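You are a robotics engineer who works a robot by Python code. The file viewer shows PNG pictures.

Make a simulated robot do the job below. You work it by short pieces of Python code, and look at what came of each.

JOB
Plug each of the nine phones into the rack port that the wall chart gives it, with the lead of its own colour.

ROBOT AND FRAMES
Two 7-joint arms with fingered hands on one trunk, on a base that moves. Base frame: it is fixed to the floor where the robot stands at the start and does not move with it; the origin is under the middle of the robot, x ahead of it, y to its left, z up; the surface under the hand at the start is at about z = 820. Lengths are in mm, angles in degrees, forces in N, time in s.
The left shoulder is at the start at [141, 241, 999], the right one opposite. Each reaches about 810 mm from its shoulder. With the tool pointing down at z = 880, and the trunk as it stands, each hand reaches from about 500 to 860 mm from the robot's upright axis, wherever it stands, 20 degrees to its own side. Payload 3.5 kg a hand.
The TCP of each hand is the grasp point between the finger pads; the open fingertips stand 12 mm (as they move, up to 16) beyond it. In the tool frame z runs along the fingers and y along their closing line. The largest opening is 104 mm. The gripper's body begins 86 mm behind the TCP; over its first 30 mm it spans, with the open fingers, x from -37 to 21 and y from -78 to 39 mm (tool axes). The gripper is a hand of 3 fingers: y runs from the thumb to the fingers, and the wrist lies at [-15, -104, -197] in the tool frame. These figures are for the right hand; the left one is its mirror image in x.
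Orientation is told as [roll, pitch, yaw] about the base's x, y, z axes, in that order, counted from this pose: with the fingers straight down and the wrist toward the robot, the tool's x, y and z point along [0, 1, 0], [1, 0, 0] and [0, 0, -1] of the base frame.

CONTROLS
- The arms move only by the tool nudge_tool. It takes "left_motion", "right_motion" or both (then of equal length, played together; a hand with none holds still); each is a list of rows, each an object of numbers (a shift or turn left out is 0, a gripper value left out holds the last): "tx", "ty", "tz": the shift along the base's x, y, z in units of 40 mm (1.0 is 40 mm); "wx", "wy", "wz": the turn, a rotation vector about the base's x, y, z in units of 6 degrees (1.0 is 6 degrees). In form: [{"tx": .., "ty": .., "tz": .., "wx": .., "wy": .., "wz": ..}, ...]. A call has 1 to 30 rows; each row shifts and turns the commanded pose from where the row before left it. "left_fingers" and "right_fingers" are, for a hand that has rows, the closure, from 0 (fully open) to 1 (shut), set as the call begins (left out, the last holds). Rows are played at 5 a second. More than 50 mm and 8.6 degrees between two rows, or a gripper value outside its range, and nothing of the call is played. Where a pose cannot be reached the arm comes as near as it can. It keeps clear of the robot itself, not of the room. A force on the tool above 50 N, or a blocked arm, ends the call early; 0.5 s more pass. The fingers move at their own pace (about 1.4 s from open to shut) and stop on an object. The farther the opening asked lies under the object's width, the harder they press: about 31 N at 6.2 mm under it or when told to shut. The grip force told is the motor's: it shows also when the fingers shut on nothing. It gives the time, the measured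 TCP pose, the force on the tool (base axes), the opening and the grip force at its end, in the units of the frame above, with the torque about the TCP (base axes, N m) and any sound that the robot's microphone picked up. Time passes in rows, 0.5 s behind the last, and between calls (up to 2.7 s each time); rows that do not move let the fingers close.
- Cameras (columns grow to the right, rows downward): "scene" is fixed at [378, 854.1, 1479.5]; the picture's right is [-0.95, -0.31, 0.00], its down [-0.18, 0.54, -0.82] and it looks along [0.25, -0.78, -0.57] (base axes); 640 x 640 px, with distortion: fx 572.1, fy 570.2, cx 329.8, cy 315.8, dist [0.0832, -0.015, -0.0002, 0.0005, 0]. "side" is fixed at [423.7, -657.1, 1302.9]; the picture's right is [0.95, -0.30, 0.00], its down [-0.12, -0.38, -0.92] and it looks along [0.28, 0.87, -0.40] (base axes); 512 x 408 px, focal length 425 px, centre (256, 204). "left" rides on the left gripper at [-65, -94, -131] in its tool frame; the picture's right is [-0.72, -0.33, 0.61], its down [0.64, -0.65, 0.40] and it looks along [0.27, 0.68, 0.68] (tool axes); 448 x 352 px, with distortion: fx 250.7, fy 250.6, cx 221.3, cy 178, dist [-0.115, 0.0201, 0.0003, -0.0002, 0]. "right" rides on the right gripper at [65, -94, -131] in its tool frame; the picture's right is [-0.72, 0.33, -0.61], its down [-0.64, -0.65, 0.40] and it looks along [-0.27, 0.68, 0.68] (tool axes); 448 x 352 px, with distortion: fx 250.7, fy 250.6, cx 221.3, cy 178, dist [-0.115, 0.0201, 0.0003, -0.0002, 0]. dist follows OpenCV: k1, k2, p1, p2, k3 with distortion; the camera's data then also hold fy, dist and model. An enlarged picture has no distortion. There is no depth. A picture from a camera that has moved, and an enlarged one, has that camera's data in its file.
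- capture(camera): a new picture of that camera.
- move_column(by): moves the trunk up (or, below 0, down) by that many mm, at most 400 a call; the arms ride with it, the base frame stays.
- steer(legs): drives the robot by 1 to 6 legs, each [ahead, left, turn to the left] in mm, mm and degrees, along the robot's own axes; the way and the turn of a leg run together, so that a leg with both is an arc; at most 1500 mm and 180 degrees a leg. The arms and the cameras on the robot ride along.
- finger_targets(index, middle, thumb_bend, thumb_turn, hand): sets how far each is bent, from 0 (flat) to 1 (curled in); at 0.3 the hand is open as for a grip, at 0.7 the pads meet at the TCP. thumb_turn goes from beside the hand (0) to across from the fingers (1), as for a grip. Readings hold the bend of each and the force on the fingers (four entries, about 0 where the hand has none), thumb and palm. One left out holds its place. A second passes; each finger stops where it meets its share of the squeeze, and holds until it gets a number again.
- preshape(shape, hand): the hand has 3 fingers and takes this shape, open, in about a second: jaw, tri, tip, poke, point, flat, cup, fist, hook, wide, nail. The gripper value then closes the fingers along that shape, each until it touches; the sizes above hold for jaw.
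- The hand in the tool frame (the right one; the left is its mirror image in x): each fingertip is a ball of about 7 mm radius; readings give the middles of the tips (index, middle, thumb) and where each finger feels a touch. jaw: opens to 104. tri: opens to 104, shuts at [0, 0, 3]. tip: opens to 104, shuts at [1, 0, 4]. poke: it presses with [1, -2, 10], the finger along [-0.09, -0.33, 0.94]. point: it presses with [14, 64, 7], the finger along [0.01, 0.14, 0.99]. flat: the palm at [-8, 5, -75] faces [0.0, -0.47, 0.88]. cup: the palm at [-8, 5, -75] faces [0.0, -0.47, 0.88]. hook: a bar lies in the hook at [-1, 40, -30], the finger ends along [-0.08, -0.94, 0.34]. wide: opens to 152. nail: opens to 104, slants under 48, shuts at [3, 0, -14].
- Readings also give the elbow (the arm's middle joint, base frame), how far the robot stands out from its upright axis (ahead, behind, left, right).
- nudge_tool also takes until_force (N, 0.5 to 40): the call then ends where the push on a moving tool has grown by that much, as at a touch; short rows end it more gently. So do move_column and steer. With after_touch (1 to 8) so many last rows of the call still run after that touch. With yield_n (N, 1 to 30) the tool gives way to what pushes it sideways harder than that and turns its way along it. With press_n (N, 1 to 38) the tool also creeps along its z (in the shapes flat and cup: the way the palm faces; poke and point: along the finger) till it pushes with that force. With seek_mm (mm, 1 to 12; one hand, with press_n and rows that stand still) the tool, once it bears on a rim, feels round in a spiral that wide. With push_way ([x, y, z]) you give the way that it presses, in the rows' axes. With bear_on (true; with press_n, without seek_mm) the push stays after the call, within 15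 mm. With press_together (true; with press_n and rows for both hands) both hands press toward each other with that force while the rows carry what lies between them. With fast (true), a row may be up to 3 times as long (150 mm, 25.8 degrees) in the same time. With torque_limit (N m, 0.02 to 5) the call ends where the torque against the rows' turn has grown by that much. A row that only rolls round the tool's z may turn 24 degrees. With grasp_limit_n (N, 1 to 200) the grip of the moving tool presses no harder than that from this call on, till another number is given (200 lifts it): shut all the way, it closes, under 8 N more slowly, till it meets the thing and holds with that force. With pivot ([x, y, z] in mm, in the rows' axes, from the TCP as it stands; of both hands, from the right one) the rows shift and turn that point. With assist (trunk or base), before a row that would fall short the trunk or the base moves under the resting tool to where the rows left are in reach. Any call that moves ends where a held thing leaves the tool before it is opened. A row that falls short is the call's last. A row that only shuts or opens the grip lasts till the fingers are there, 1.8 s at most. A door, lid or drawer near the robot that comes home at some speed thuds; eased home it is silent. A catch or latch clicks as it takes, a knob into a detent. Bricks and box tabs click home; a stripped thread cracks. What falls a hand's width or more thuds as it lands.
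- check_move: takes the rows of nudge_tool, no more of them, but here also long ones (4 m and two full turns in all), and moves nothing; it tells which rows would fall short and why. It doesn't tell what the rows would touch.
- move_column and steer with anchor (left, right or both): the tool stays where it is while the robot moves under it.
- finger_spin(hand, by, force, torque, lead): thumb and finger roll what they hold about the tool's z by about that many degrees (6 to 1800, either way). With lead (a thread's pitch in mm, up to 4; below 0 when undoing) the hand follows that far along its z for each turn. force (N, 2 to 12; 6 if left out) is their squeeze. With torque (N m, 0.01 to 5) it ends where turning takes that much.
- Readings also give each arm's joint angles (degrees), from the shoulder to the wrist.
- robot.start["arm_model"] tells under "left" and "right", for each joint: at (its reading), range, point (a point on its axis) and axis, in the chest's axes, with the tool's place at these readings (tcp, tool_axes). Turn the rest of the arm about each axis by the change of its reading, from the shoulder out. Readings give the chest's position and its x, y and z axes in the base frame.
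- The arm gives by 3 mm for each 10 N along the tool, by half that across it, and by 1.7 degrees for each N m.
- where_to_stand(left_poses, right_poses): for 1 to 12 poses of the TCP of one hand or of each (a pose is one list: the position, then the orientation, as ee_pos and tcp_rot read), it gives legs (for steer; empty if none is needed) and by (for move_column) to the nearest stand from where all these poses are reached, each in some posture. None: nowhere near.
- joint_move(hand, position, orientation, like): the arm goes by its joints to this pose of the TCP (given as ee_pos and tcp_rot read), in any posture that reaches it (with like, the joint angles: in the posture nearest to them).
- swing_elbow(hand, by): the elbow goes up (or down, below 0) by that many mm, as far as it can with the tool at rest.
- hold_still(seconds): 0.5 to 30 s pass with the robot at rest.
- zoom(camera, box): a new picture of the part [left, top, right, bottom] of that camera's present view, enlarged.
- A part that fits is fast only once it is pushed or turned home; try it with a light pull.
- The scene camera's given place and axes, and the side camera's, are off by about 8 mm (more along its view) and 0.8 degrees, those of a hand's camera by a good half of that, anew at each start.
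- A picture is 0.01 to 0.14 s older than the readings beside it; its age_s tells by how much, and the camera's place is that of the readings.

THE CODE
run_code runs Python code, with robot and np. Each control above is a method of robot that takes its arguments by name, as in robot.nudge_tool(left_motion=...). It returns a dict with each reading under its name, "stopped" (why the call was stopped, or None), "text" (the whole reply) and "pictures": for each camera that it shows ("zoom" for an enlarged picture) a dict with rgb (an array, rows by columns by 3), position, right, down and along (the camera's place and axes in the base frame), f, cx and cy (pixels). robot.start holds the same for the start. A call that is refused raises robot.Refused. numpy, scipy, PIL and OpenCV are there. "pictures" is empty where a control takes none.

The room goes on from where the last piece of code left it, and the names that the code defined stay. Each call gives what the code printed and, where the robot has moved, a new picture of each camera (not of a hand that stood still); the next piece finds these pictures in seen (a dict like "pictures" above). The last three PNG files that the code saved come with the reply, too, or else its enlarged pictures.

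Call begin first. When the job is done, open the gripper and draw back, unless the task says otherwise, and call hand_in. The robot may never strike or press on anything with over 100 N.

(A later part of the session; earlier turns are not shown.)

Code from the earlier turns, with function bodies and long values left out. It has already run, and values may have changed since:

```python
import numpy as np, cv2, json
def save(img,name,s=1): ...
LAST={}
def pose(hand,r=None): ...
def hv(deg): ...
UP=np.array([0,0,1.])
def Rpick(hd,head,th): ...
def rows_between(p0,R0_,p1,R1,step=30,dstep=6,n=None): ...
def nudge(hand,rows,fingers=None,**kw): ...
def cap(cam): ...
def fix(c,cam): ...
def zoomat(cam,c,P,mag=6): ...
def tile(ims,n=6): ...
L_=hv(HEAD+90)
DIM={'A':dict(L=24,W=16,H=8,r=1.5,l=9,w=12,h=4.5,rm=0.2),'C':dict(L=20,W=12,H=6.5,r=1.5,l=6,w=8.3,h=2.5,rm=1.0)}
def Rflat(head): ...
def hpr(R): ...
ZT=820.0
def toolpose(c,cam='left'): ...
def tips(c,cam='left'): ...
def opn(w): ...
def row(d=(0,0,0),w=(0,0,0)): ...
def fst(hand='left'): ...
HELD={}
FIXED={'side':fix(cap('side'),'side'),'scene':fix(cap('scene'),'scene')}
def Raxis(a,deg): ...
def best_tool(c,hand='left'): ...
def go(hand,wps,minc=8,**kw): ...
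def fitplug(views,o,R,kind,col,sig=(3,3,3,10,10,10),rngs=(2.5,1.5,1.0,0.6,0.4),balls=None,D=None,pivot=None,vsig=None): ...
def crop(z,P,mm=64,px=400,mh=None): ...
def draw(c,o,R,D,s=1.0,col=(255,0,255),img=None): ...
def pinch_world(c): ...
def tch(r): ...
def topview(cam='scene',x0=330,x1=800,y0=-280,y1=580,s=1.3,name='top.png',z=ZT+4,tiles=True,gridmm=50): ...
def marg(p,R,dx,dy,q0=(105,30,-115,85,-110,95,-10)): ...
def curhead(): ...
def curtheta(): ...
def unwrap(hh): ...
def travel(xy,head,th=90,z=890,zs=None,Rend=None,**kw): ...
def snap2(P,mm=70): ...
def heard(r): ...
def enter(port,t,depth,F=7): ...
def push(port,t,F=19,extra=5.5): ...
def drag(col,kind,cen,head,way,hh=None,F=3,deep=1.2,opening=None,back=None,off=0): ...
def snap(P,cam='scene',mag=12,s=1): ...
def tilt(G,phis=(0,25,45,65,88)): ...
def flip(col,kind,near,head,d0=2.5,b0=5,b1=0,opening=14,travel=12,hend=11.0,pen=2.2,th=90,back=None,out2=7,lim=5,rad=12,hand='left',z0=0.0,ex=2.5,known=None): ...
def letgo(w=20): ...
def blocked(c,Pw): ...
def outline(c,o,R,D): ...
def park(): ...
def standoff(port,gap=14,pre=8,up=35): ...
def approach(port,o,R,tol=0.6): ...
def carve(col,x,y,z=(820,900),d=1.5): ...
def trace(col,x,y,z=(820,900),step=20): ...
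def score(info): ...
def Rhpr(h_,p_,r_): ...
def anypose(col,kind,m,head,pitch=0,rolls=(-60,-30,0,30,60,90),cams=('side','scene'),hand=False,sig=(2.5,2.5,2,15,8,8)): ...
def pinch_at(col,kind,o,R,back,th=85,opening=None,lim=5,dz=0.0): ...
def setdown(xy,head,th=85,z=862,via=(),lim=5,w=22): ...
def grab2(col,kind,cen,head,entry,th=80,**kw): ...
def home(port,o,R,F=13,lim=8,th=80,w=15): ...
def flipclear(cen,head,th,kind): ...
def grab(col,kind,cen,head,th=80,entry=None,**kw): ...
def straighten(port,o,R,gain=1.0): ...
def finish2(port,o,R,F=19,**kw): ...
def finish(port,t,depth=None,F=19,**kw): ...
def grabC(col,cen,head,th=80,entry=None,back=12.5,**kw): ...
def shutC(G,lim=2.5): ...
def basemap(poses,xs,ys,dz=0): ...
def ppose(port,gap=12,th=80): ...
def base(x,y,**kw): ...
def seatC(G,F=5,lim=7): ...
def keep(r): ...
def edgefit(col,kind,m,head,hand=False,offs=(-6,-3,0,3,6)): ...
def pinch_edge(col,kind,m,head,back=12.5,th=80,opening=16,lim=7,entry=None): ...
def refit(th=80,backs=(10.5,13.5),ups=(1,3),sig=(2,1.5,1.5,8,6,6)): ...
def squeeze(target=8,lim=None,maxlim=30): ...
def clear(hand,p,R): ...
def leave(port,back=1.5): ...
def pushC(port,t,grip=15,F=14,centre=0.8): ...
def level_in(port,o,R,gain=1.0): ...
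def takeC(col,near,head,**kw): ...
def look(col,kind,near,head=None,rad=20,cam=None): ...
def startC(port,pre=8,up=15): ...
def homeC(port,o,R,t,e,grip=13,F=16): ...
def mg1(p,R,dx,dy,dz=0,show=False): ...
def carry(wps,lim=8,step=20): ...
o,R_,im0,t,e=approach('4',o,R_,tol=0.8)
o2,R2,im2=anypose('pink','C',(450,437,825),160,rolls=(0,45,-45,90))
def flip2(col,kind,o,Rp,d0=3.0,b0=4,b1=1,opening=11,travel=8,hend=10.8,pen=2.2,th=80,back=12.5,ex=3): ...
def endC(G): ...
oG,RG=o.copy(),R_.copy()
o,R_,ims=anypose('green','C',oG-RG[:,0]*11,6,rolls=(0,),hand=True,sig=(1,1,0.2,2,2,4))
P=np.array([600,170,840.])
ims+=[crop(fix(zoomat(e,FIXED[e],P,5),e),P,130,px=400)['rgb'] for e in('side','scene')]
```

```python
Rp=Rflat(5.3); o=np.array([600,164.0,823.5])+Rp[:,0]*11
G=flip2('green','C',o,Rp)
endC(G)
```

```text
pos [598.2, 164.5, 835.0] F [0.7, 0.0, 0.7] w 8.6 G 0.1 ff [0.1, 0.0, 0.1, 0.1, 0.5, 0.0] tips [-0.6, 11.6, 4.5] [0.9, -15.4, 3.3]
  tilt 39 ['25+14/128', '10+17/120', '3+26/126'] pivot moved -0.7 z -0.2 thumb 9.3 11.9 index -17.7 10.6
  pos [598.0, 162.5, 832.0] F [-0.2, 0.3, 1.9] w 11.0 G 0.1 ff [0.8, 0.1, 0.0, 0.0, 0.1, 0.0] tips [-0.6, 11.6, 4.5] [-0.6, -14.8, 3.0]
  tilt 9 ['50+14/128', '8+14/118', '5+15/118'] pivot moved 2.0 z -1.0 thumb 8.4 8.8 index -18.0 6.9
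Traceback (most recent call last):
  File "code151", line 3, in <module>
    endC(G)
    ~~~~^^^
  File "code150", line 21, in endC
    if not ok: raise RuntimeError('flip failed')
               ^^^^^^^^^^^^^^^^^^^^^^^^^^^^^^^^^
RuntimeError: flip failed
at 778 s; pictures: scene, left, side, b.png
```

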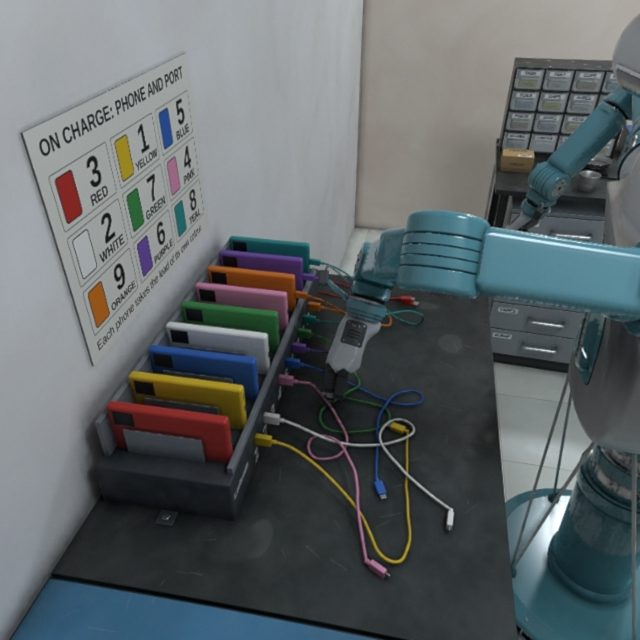

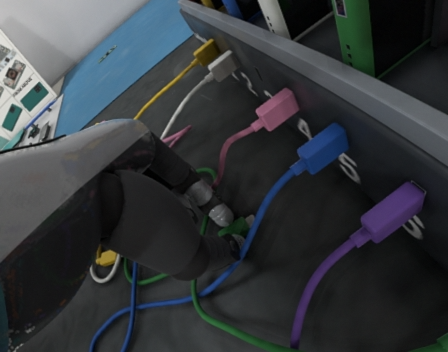

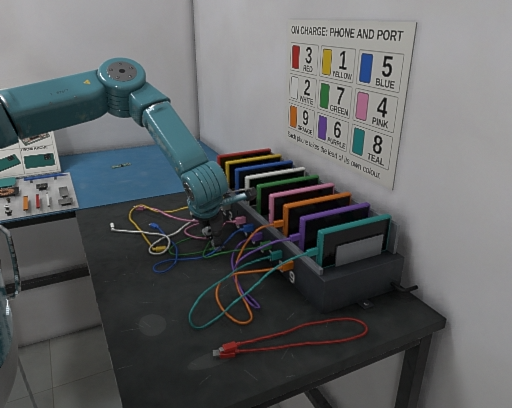

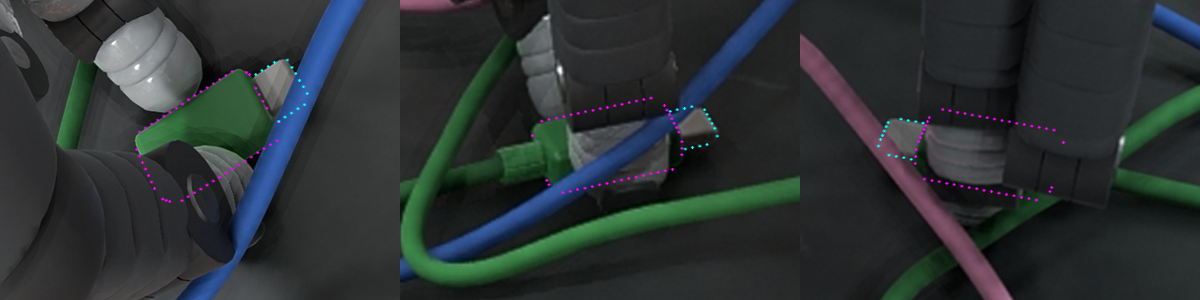

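```python
def flatfit(col,kind,m,head,offs=((0,0),(0,2.5),(0,-2.5))):
    D=DIM[kind]; m=np.array([m[0],m[1],ZT+D['H']/2]); c=fix(cap('left'),'left'); T=tips(c); Rt=toolpose(c)[1]
    vs=[fix(zoomat('left',c,m,4.5),'left')]+[fix(zoomat(e,FIXED[e],m,6),e) for e in('side','scene')]
    balls=[(T[0],7.5),(T[2],9),(T[2]+Rt@np.array([0,-5,-7]),9),(T[2]+Rt@np.array([0,-10,-14]),10.5),(T[0]+Rt@np.array([0,5,-8]),8),(T[0]+Rt@np.array([-2,10,-15]),8.5)]; best=None
    for f in offs:
        R=Rflat(head); o=m+R[:,0]*(D['L']/2+f[0])+R[:,1]*f[1]
        o,R,info=fitplug(vs,o,R,kind,col,sig=(2,2,0.7,3,2,6),rngs=(3,2,1,0.5),vsig=[0.7,0.15,0.15],balls=balls)
        if best is None or score(info)>best[0]: best=(score(info),o,R,fitplug.T.copy(),info)
    n,o,R,TT,info=best; print('  flat',col,'mid',o-R[:,0]*D['L']/2,hpr(R),info,'dcam',TT[0])
    return o,R,toolpose(c)[0]+TT[0],Rt,[draw(crop(v,m),o-t_,R,D) for v,t_ in zip(vs,TT)]
def flip2(col,kind,o,Rp,pb,Rc,d0=3.2,b0=4,b1=1,opening=8,travel=8.3,hend=10.8,pen=2.4,th=80,back=12.5,ex=3):
    D=DIM[kind]; head=unwrap(hpr(Rp)[0]); a=hv(head); u=-np.cross(UP,a); cen=o-a*back
    tb=np.array([0,-(opening/2+7.8),3.2]); T=pb+Rc@tb; T[2]-=(o-Rp[:,0]*D['L']/2)[2]-(ZT+D['H']/2)
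    R=Raxis(a,-b0)@Rpick('left',head,th); h0=D['H']+7.8-pen; tgt=cen+u*(D['W']/2-d0); tgt[2]=ZT+h0
    W=[(tgt+UP*4.5,R,3),(tgt+UP*2,R,1),(tgt,R,2)]
    for f in (0.2,0.4,0.6,0.8,1.0): W.append((tgt+u*travel*f+UP*(hend-h0)*f**ex,Raxis(a,-(b0+(b1-b0)*f))@Rpick('left',head,th),1))
    rows=[];p0,R0_=T-Rc@tb,Rc
    for q,Rq,n in W:
        p1=q-Rq@tb; rows+=rows_between(p0,R0_,p1,Rq,n=n); p0,R0_=p1,Rq
    nudge('left',rows); fst()
    return dict(cen=cen,u=u,a=a,ims=[],kind=kind,col=col,back=back,hand='left')
nudge('left',[row(UP*5),row(UP*5+L_*3),row(L_*3),{}]); nudge('left',[{}]*2,fingers=opn(8)); fst()
o,R_,pb,Rc,ims=flatfit('green','C',(600,163),8)
save(tile(ims,3),'a.png')
```

```text
pos [598.0, 168.2, 842.9] F [0.4, 0.4, 0.1] w 5.0 G 0.0 ff [0.0, 0.1, 0.1, 0.1, 0.1, 0.0] tips [-1.7, 10.6, 3.9] [0.2, -11.3, 3.8]
  flat green mid [600.15 161.44 823.2 ] [5.43 0.87 0.82] ['33+17/127', '42+27/117', '6+10/119'] dcam [ 0.34  0.13 -0.34]
at 780 s; pictures: scene, left, side, a.png
```

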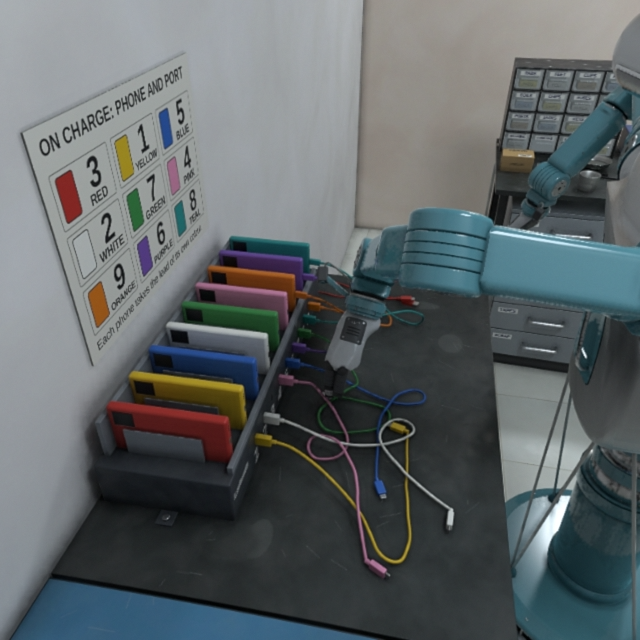

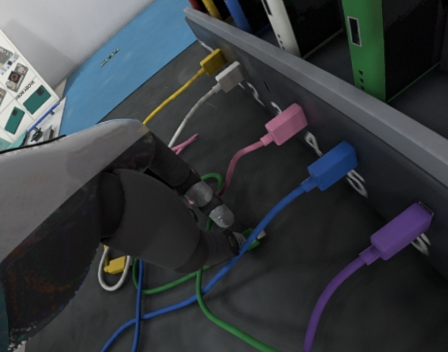

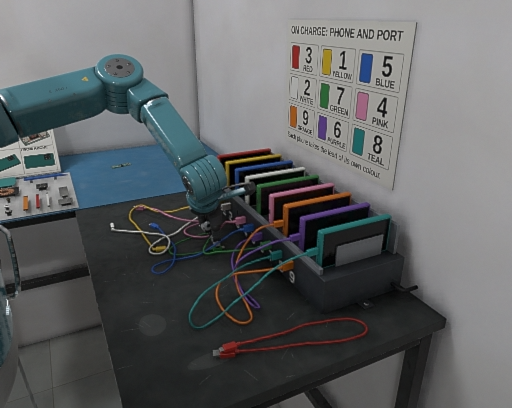

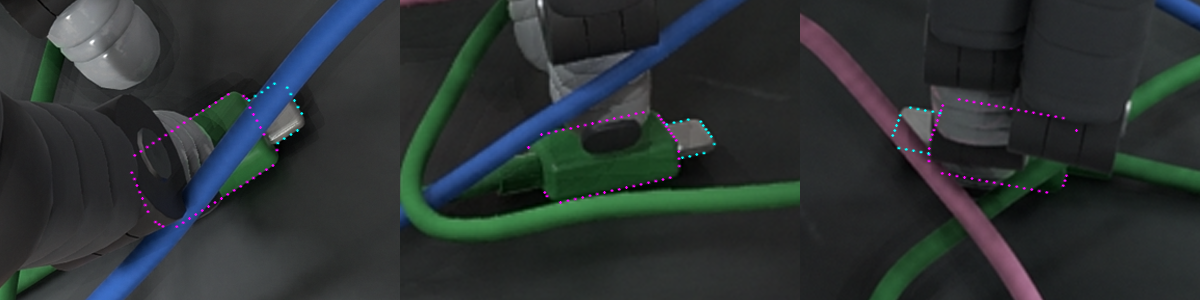

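```python
G=flip2('green','C',o,R_,pb,Rc,opening=7.4)
ph,o,R_,ims=tilt(G); save(tile(ims,3),'a.png')
```

```text
pos [599.6, 163.2, 835.4] F [-0.1, -0.1, 6.6] w 6.8 G 0.1 ff [0.1, 0.0, 0.1, 0.0, 5.0, 0.0] tips [-1.7, 10.6, 3.9] [-0.2, -11.3, 3.1]
  tilt 16 ['27+17/128', '14+24/118', '0+24/117'] pivot moved 0.7 z 0.2 thumb 3.3 13.1 index -18.5 12.2
at 783 s; pictures: scene, left, side, a.png
```

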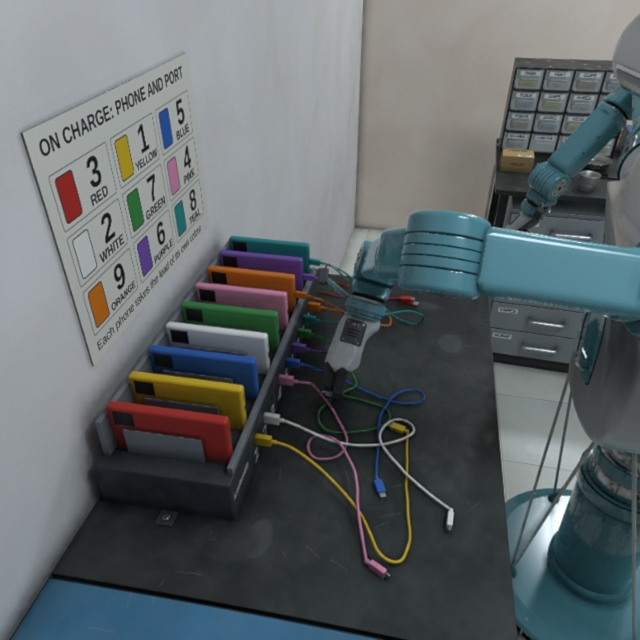

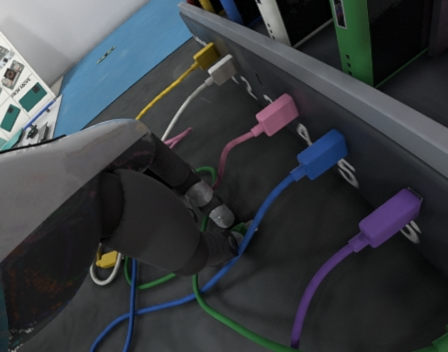

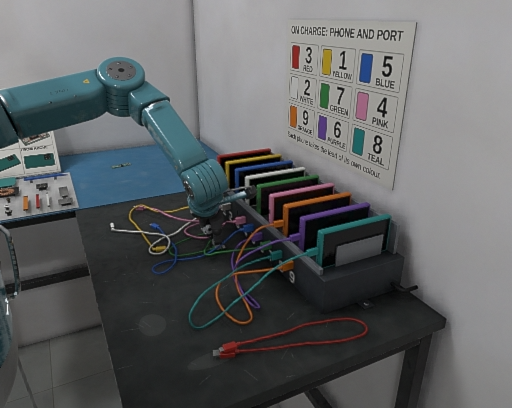

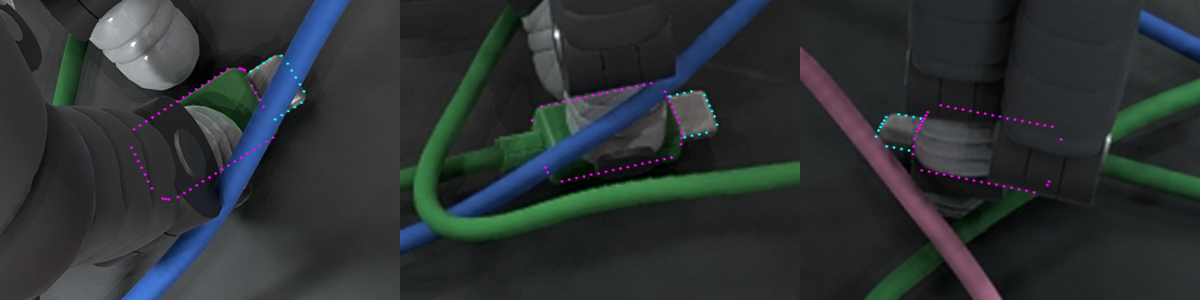

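```python
def rollon(G,goal=47,n=5):
    ims=[]
    for k in range(n):
        f=LAST['left_finger forces'][4]
        nudge('left',[row(G['u']*0.9-UP*(0.15 if f>4 else 0.45))]*2); fst()
        ph,o,R,ims=tilt(G); G['ph']=ph
        if ph>goal or ph<8: break
    return ims
ims=rollon(G); save(tile(ims,3),'a.png')
```

```text
pos [599.5, 160.3, 832.8] F [0.1, 0.7, 0.2] w 5.5 G 0.1 ff [0.2, 0.1, 0.0, 0.0, 0.7, 0.0] tips [-1.7, 10.6, 3.9] [-0.1, -13.3, 3.7]
  tilt 43 ['19+13/128', '12+14/121', '0+27/125'] pivot moved -0.9 z -0.2 thumb 9.6 10.2 index -14.3 9.8
  pos [597.4, 158.7, 831.1] F [0.2, 0.5, 0.1] w 11.6 G 7.6 ff [0.7, 0.0, 0.0, 0.0, 0.8, 0.0] tips [-1.7, 10.6, 3.9] [-0.2, -12.0, 1.7]
  tilt 61 ['32+12/127', '19+14/122', '0+20/118'] pivot moved -2.6 z -0.5 thumb 11.4 10.4 index -11.2 8.1
at 785 s; pictures: scene, left, side, a.png
```

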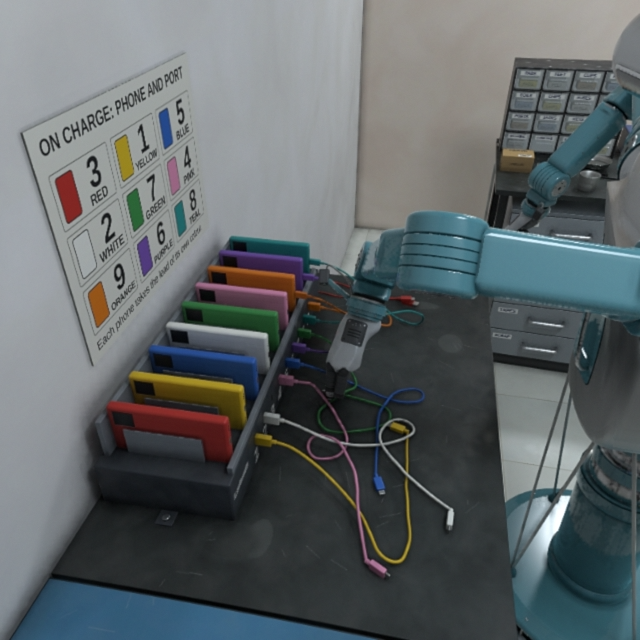

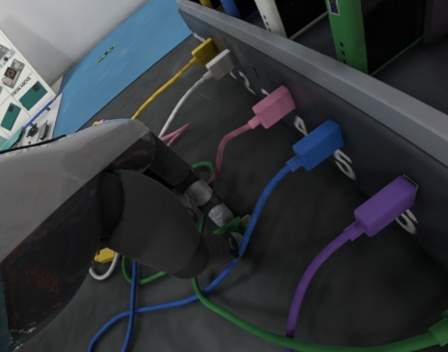

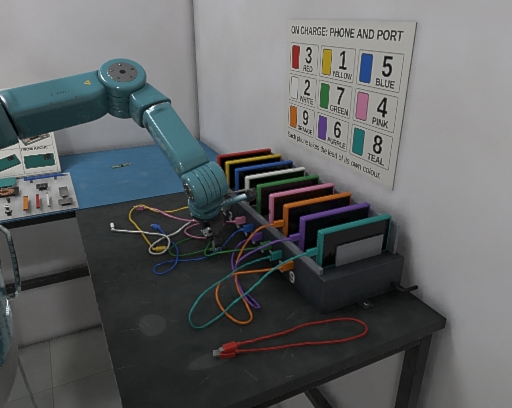

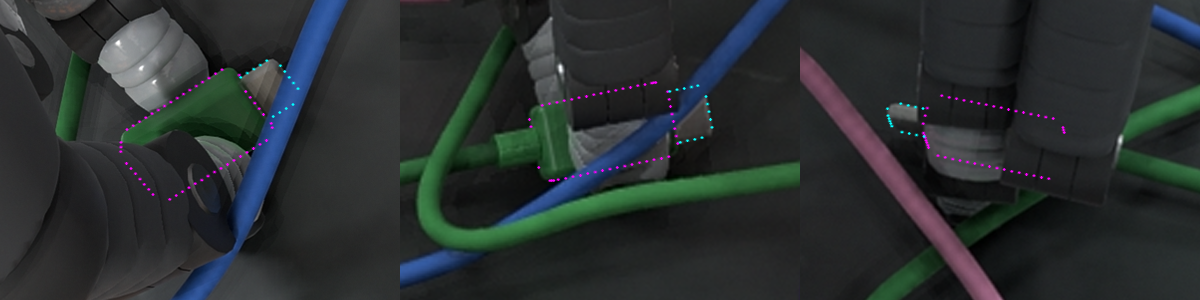

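```python
nudge('left',[row(G['u']*1+UP*1.2),row(G['u']*0.5+UP*1.2),{}],fingers=1,grasp_limit_n=2.5); fst()
ph,o,R_,ims=tilt(G)
if 70<ph<105: ims+=seatC(G)
save(tile(ims,3),'a.png')
```

```text
pos [598.8, 158.4, 834.0] F [0.0, 0.1, -0.2] w 9.1 G 2.9 ff [1.9, 0.0, 0.0, 0.1, 1.8, 0.1] tips [-0.9, 9.1, 2.9] [0.2, -11.5, 2.1]
  tilt 69 ['22+8/126', '15+19/122', '0+18/118'] pivot moved -2.0 z 1.5 thumb 12.0 12.8 index -8.5 11.9
at 786 s; pictures: scene, side, a.png
```

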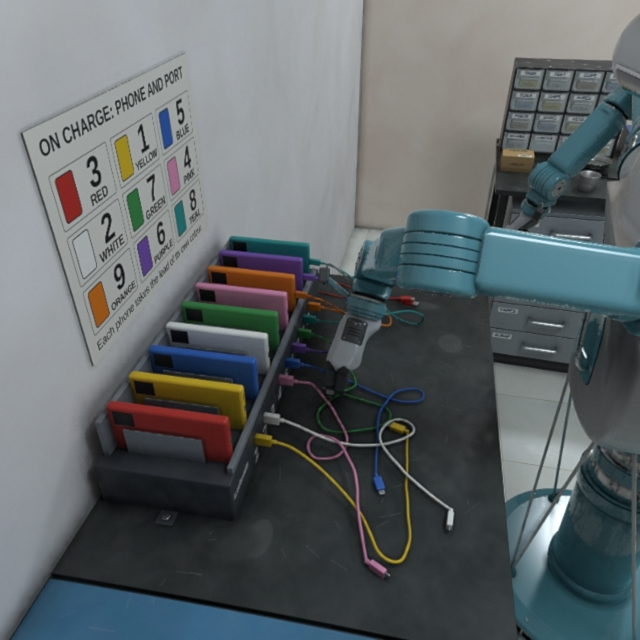

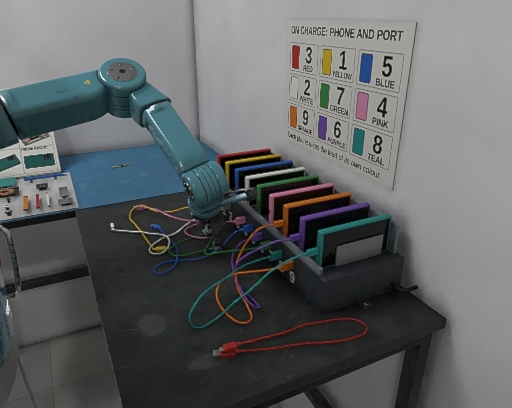

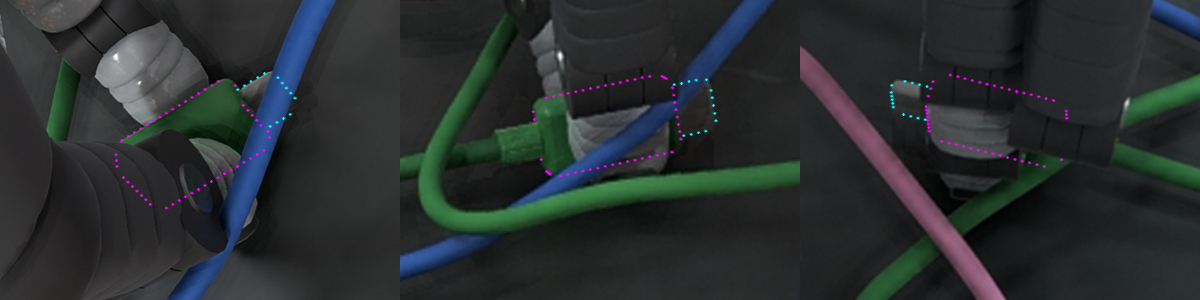

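```python
nudge('left',[{}]*3,fingers=1,grasp_limit_n=4); fst()
ph,o,R_,ims=tilt(G)
if 70<ph<105: ims+=seatC(G)
save(tile(ims,3),'a.png')
```

```text
pos [598.7, 158.5, 833.9] F [-0.6, 0.5, 0.2] w 9.2 G 4.3 ff [2.3, 0.0, 0.0, 0.0, 2.2, 0.1] tips [-2.1, 9.0, 3.3] [0.2, -10.0, 2.2]
  tilt 66 ['22+11/126', '16+13/122', '0+18/118'] pivot moved -1.7 z 1.8 thumb 10.1 12.5 index -8.9 11.5
at 787 s; pictures: scene, side, a.png
```

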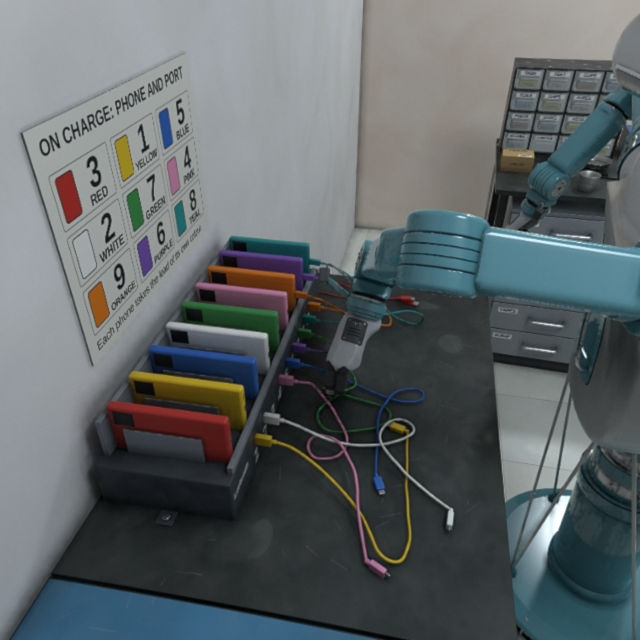

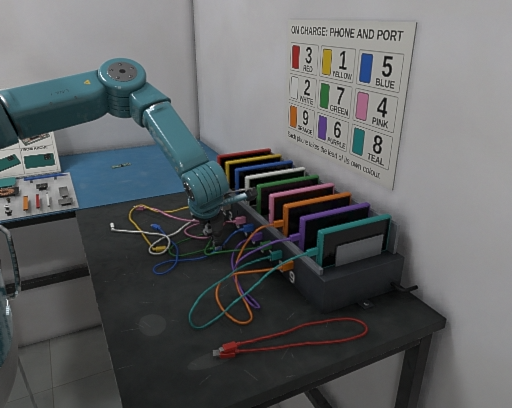

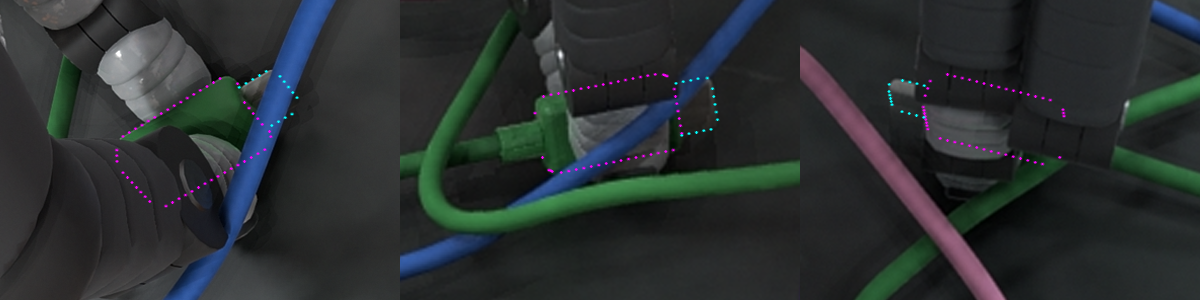

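```python
nudge('left',[row(-UP*1),row(-UP*1),row(-UP*0.9+G['u']*0.8),row(G['u']*1.2),row(G['u']*1.2),{}],fingers=1,grasp_limit_n=2.5); fst(); print(LAST['left_touch'])
ph,o,R_,ims=tilt(G)
save(tile(ims,3),'a.png')
```

```text
pos [598.9, 154.1, 832.7] F [-0.3, -0.3, 1.4] w 6.6 G 2.4 ff [2.2, 0.0, 0.1, 0.0, 2.2, 0.0] tips [-1.0, 9.5, 4.6] [0.3, -10.7, 2.9]
[[-0.8, 4.2, 2.5], None, [0.0, -3.4, 3.3]]
  tilt 84 ['34+10/127', '14+19/121', '3+24/118'] pivot moved -1.7 z -0.2 thumb 13.0 7.9 index -7.2 6.1
at 788 s; pictures: scene, left, side, a.png
```

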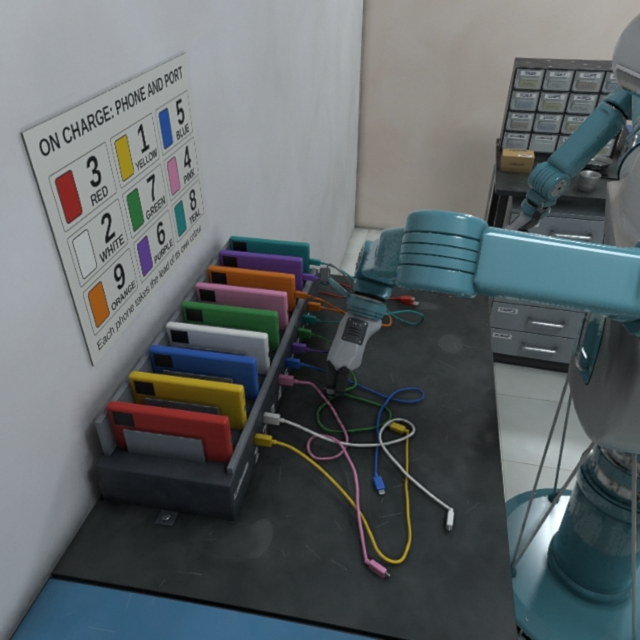

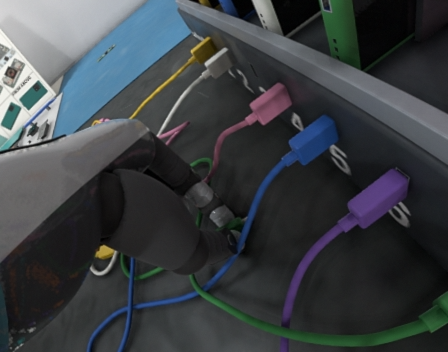

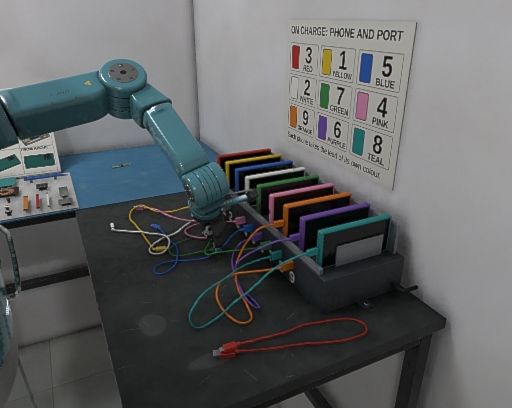

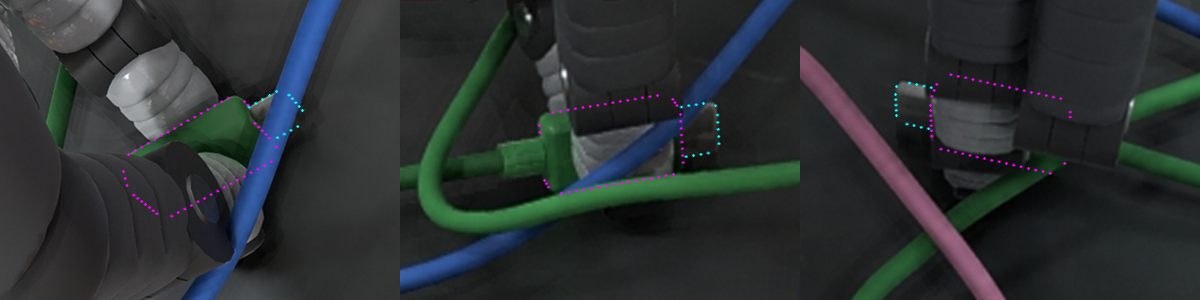

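```python
nudge('left',[{}]*2,fingers=1,grasp_limit_n=7)
nudge('left',[row(UP*3),row(UP*2+L_*8),row(UP*2+L_*8),row(UP*8+L_*2),row(UP*10),row(UP*12),row(UP*14),row(UP*14),{}]); fst()
HELD['col']='green'; HELD['kind']='C'
o,R_,ims=refit()
P=np.array([590,170,860.]); ims+=[crop(fix(zoomat(e,FIXED[e],P,4),e),P,170,px=400)['rgb'] for e in('side','scene')]
save(tile(ims,3),'a.png')
```

```text
pos [597.7, 172.9, 896.8] F [-0.3, -1.5, 0.4] w 5.5 G 6.8 ff [5.7, 0.0, 0.0, 0.0, 5.7, 0.1] tips [-1.0, 7.5, 2.5] [0.2, -9.2, 3.0]
 held theta 82.9 skew -3.4 roll 5.5 pinch in plug [-11.85   2.09  -0.31] ['20+26/127', '23+24/121', '8+26/119'] | world [609.24 171.84 891.88] [1.87 2.94 6.27] dcam [ 0.15 -0.65 -0.22]
at 791 s; pictures: scene, left, side, a.png
```

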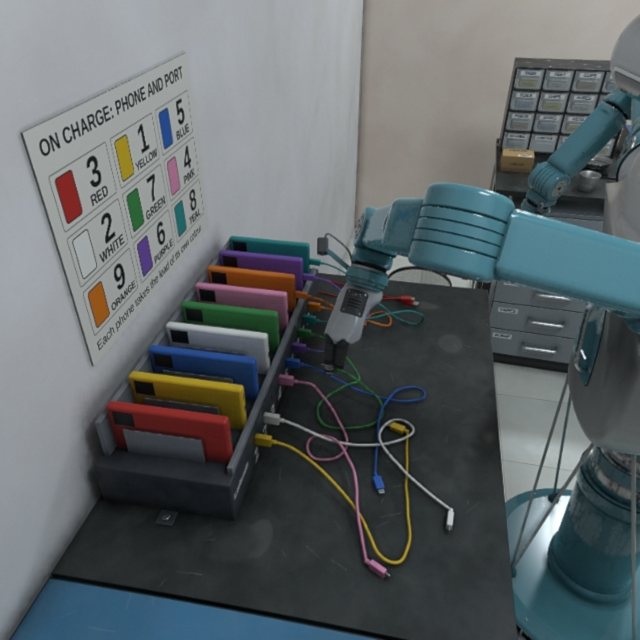

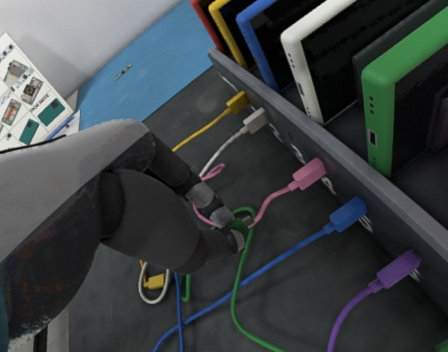

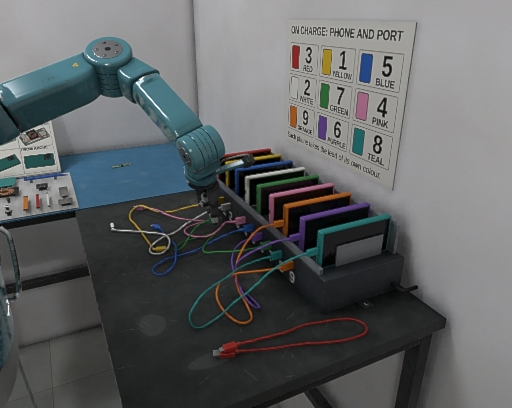

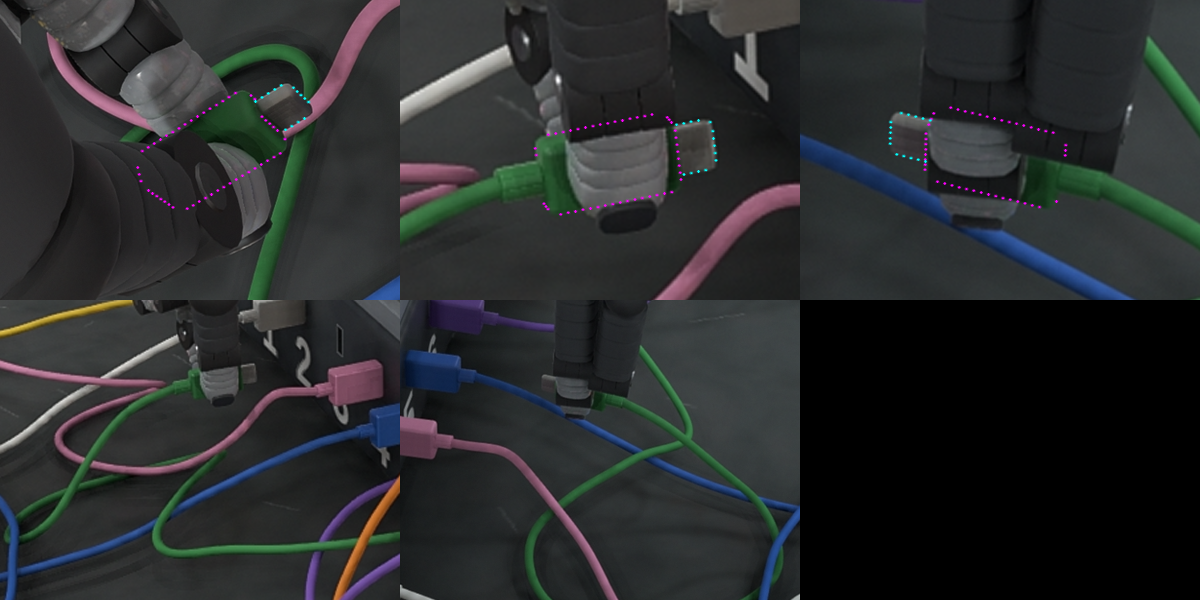

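```python
carry([(600,160,945,8),(625,147,950,12)],lim=8); fst()
o,R_,ims,t,e=startC('green')
homeC('green',o,R_,t,e)
park(); topview();
```

```text
pos [624.7, 147.2, 950.0] F [0.1, 0.6, 0.2] w 4.9 G 8.5 ff [6.6, 0.1, 0.0, 0.1, 6.7, 0.0] tips [-0.7, 7.2, 4.0] [0.2, -9.2, 3.0]
 held theta 82.2 skew -3.7 roll 5.9 pinch in plug [-11.66   2.67   0.42] ['17+28/127', '23+12/119', '32+27/120'] | world [636.66 147.8  944.08] [8.4  2.31 5.93] dcam [0.82 1.21 0.13]
 end clearance (5.2, 'thMCP', 'ph pink')
 held theta 83.7 skew -1.7 roll 10.0 pinch in plug [-11.57   2.63   0.17] ['15+27/127', '22+0/119', '30+23/120'] | world [678.47 153.7  930.25] [10.06  2.03  3.82] dcam [ 0.19 -0.32 -0.18]
  >> tip vs port (in,left,up) [-9.66 -0.48  0.87] turn (roll,pitch down,yaw) [-3.78 -2.1   1.82]
 held theta 83.3 skew -3.3 roll 7.6 pinch in plug [-11.54   2.98   0.6 ] ['18+27/128', '21+0/119', '25+21/120'] | world [682.29 154.43 929.23] [ 6.71 -0.65 -2.27] dcam [-0.24  0.51 -0.25]
  >> tip vs port (in,left,up) [-5.77 -0.69 -0.46] turn (roll,pitch down,yaw) [ 2.28  0.62 -1.47]
 held theta 82.9 skew -3.5 roll 6.8 pinch in plug [-11.36   2.78   0.49] ['19+15/115', '22+0/119', '32+23/120'] | world [686.53 155.5  929.07] [ 8.01 -0.73 -0.8 ] dcam [-0.25 -0.39  0.31]
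  >> tip vs port (in,left,up) [-1.42 -0.07 -0.62] turn (roll,pitch down,yaw) [ 0.8   0.73 -0.17]
 enter: F [-3.72  0.84  1.  ]  []
 held theta 80.5 skew -5.1 roll 6.2 pinch in plug [-10.22   2.36   0.47] ['21+8/107', '28+0/103', '24+7/103'] | world [689.68 156.16 930.29] [ 6.77 -3.34 -1.29] dcam [ 0.51 -0.12 -0.12]
  >> tip vs port (in,left,up) [ 1.78 -0.01  0.29] turn (roll,pitch down,yaw) [ 1.33  3.32 -1.44]
  pos [678.9, 154.6, 937.4] F [-3.8, 0.3, 1.0] w 4.6 G 8.0 ff [7.0, 0.0, 0.0, 0.0, 6.5, 0.0] tips [-0.6, 9.2, 5.2] [0.5, -9.0, 3.6]
  pos [678.8, 154.8, 937.0] F [-4.4, 0.7, 0.4] w 4.2 G 13.4 ff [12.1, 0.0, 0.1, 0.0, 11.2, 0.0] tips [-0.5, 7.9, 3.6] [0.5, -9.0, 3.6]
 pushC: f0 4.3 F [-5.06  0.63  1.  ] stop
  pos [682.9, 154.8, 936.8] F [-5.1, -0.1, 1.0] w 3.9 G 12.7 ff [11.9, 0.0, 0.0, 0.1, 11.5, 0.0] tips [-0.5, 7.9, 3.6] [0.5, -9.0, 3.6]
 held theta 77.8 skew -6.4 roll 4.6 pinch in plug [-10.14   2.21   0.3 ] ['23+5/105', '27+0/98', '27+4/98'] | world [691.62 155.68 929.83] [ 5.88 -6.44 -2.39] dcam [ 1.34  0.07 -0.31]
  >> tip vs port (in,left,up) [ 3.6  -0.86 -0.51] turn (roll,pitch down,yaw) [ 2.53  6.39 -2.43]
 fixed ['39+2/97', '53+7/98'] released [ 3.72 -0.32 -0.05] [ 1.57 -2.17  0.4 ]
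  [sound] ['heard: snap']
 home: f0 2.0 F [-8.78  2.17 -0.3 ]  ['heard: snap']
 fixed ['52+0/93', '58+0/91'] pushed [ 6.14 -0.88  0.12] [ 0.86 -3.44 -1.3 ]
 fixed ['63+0/91', '59+0/85'] left alone [ 6.8  -0.33  0.47] [-0.08 -4.51 -1.36]
at 813 s; pictures: scene, left, side, a.png, top.png
```

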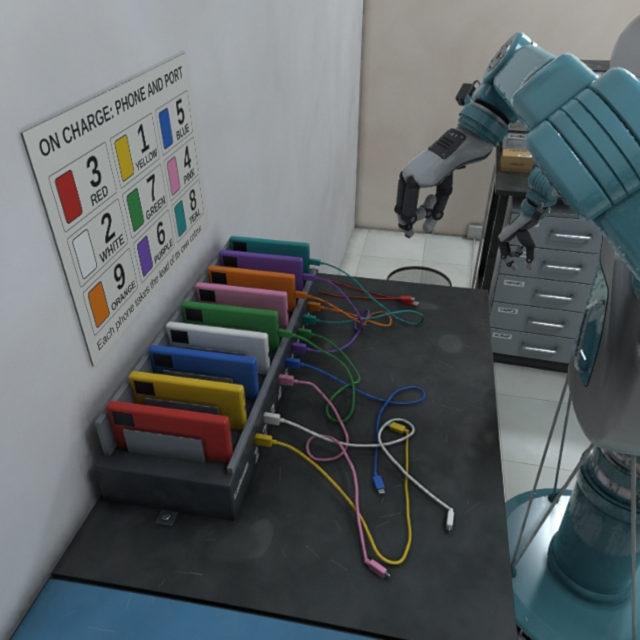

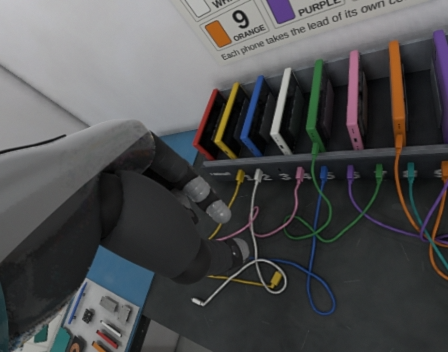

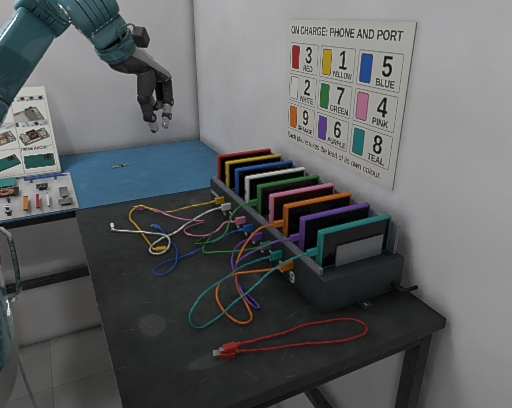

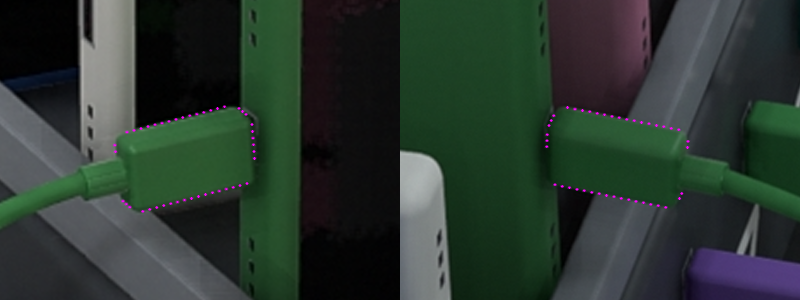

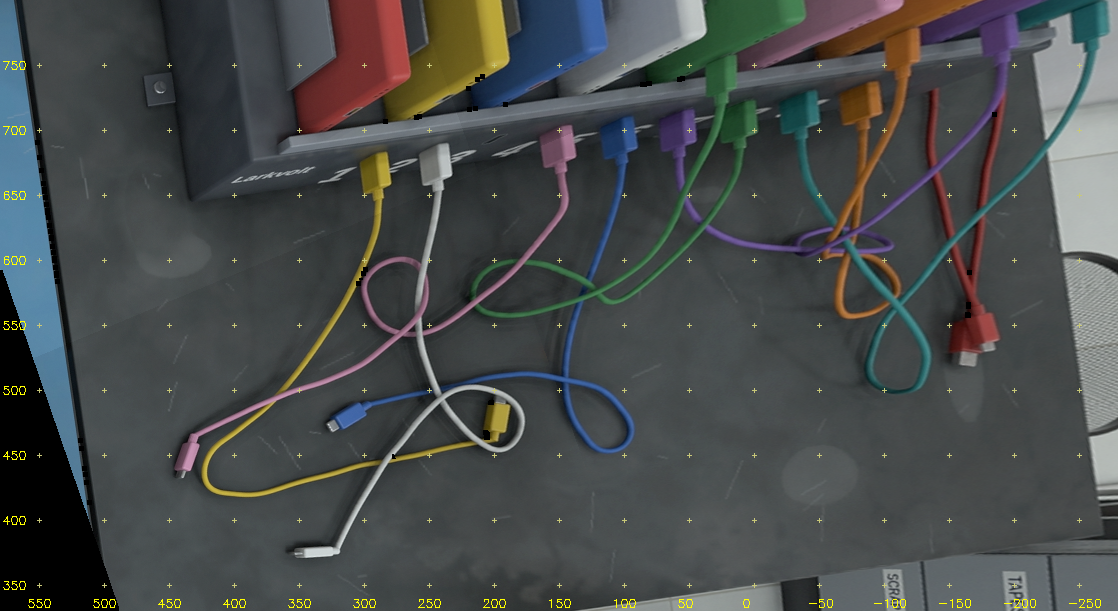

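```python
P=np.array([560,275,855.]); ims=[crop(fix(zoomat(e,FIXED[e],P,5),e),P,130,px=480)['rgb'] for e in('side','scene')]
trace('yellow',(410,510),(370,450),step=10)
o,R_,im2=edgefit('pink','C',(448,437),160)
save(tile(ims+im2,2),'a.png')
poses=[((448,437,835),Rpick('left',160,80)),((448,437,900),Rpick('left',160,80)),((470,380,930),Rpick('left',100,88)),((520,280,960),Rpick('left',40,85)),ppose('pink',5,83)]
basemap(poses,(60,90),(-180,-120,-70))
```

```text
| (425,371 h1) (425,374 h25) (425,418 h5) (425,424 h6) | (435,427 h10) | (445,427 h14) | (455,422 h17) | (465,409 h17) | (475,395 h16) | (485,382 h15) | (495,373 h14) |  | 
  edge pink C mid [448.26 437.42 825.73] [160.5   -0.01   2.07] ['48+9/120', '87+27/128'] dcam [-0.05  0.04 -0.02]
y -180 x60:  -1  -1  -1  -1  12 | x90:   0  -1  -1  -1  12
y -120 x60:   8   1  -1   1  11 | x90:   9   1  -1   0  11
y  -70 x60:  13   6  -1   3   9 | x90:  15   6  -1   2  10
at 813 s; pictures: a.png
```

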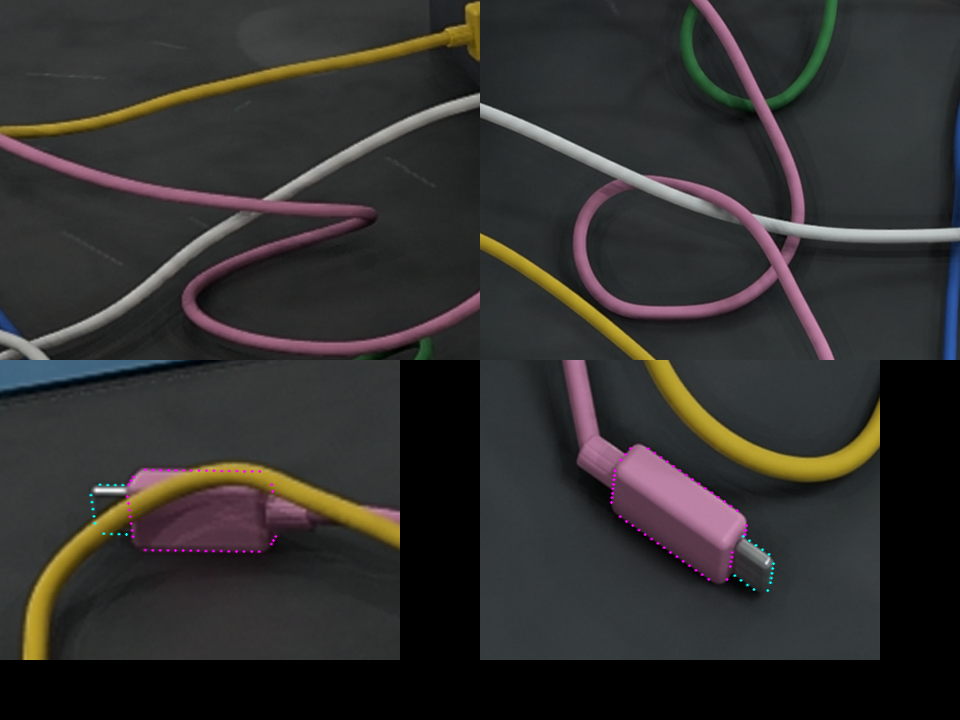

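```python
def sweep(pts,head,h=9.5,th=90,step=8):
    """shut tips low over the table, pushing cords along"""
    travel(pts[0],head,th,z=860,fingers=opn(1),step=40,dstep=8); R=Rpick('left',head,th); z=ZT+h+3.7
    go('left',[([pts[0][0],pts[0][1],z],R)],step=6,until_force=3); fst()
    go('left',[([x,y,z],R) for x,y in pts[1:]],step=step); fst()
    nudge('left',[row(UP*8)]*4)
sweep([(414,441),(423,418),(440,396)],160,th=85)
P=np.array([448,420,830.]); 
travel((470,330),160,88,z=930,step=40)
trace('yellow',(410,510),(360,450),step=10)
o,R_,im2=edgefit('pink','C',(448,437),160)
save(tile(snap2(P,110)+im2,2),'a.png')
```

```text
STOPPED: stopped in row 5 (left hand): the force on the tool changed by as much as was asked; the commanded pose now lies on the row's line, as far along as the tool got
Traceback (most recent call last):
  File "code161", line 7, in <module>
    sweep([(414,441),(423,418),(440,396)],160,th=85)
    ~~~~~^^^^^^^^^^^^^^^^^^^^^^^^^^^^^^^^^^^^^^^^^^^
  File "code161", line 4, in sweep
    go('left',[([pts[0][0],pts[0][1],z],R)],step=6,until_force=3); fst()
    ~~^^^^^^^^^^^^^^^^^^^^^^^^^^^^^^^^^^^^^^^^^^^^^^^^^^^^^^^^^^^
  File "code42", line 29, in go
    if r['stopped']: raise RuntimeError('stopped')
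                     ^^^^^^^^^^^^^^^^^^^^^^^^^^^^^
RuntimeError: stopped
at 822 s; pictures: scene, left, side
```

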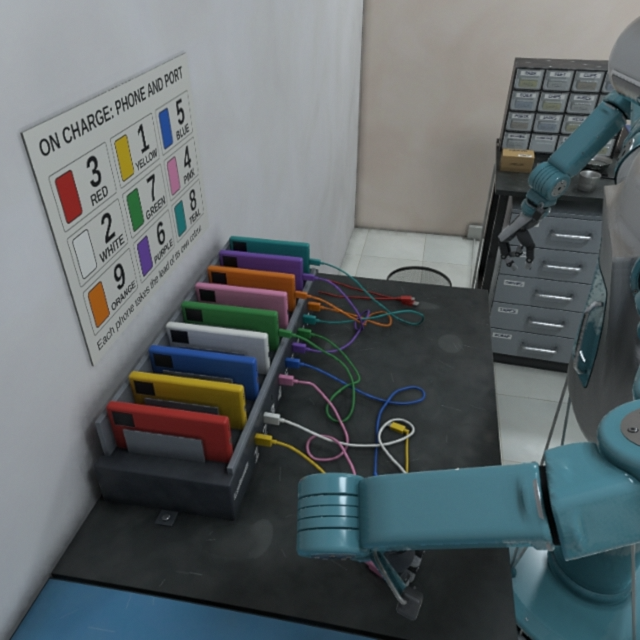

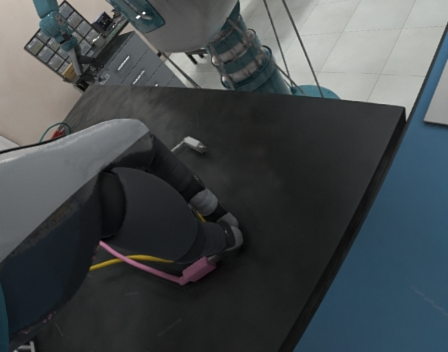

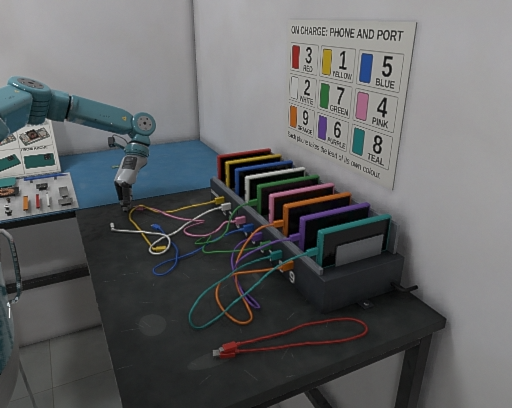

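```python
fst(); p,Rt=pose('left'); z=p[2]+0.8
if p[2]<836.5:
    go('left',[([p[0],p[1],z],Rt),([423,418,z],Rt),([440,396,z],Rt)],step=8); fst()
    nudge('left',[row(UP*8)]*4)
    P=np.array([448,420,830.]); travel((480,300),150,88,z=920,step=40)
    trace('yellow',(410,510),(360,450),step=10)
    o,R_,im2=edgefit('pink','C',(448,437),160)
    save(tile(snap2(P,110)+im2,2),'a.png')
```

```text
pos [413.2, 438.5, 832.3] F [-0.4, -0.4, 0.4] w 0.1 G 7.7 ff [0.1, 0.0, 0.1, 0.0, 0.0, 0.0] tips [-1.5, 3.9, 4.5] [-0.2, -6.7, 3.6]
  pos [440.4, 396.4, 832.5] F [0.2, -1.1, -0.4] w 0.1 G 8.1 ff [0.0, 0.0, 0.0, 0.1, 0.0, 0.1] tips [-1.8, 0.0, 3.2] [2.5, -7.1, 4.4]
 | (425,395 h18) (425,400 h27) | (435,369 h3) (435,380 h2) (435,390 h42) (435,399 h38) | (445,363 h54) (445,388 h44) | (455,376 h42) | (465,366 h39) | (475,360 h36) |  |  |  | 
  edge pink C mid [448.8  429.52 825.75] [138.39   0.26   2.31] ['87+14/116', '85+26/131'] dcam [-0.05  0.   -0.  ]
at 829 s; pictures: scene, left, side, a.png
```

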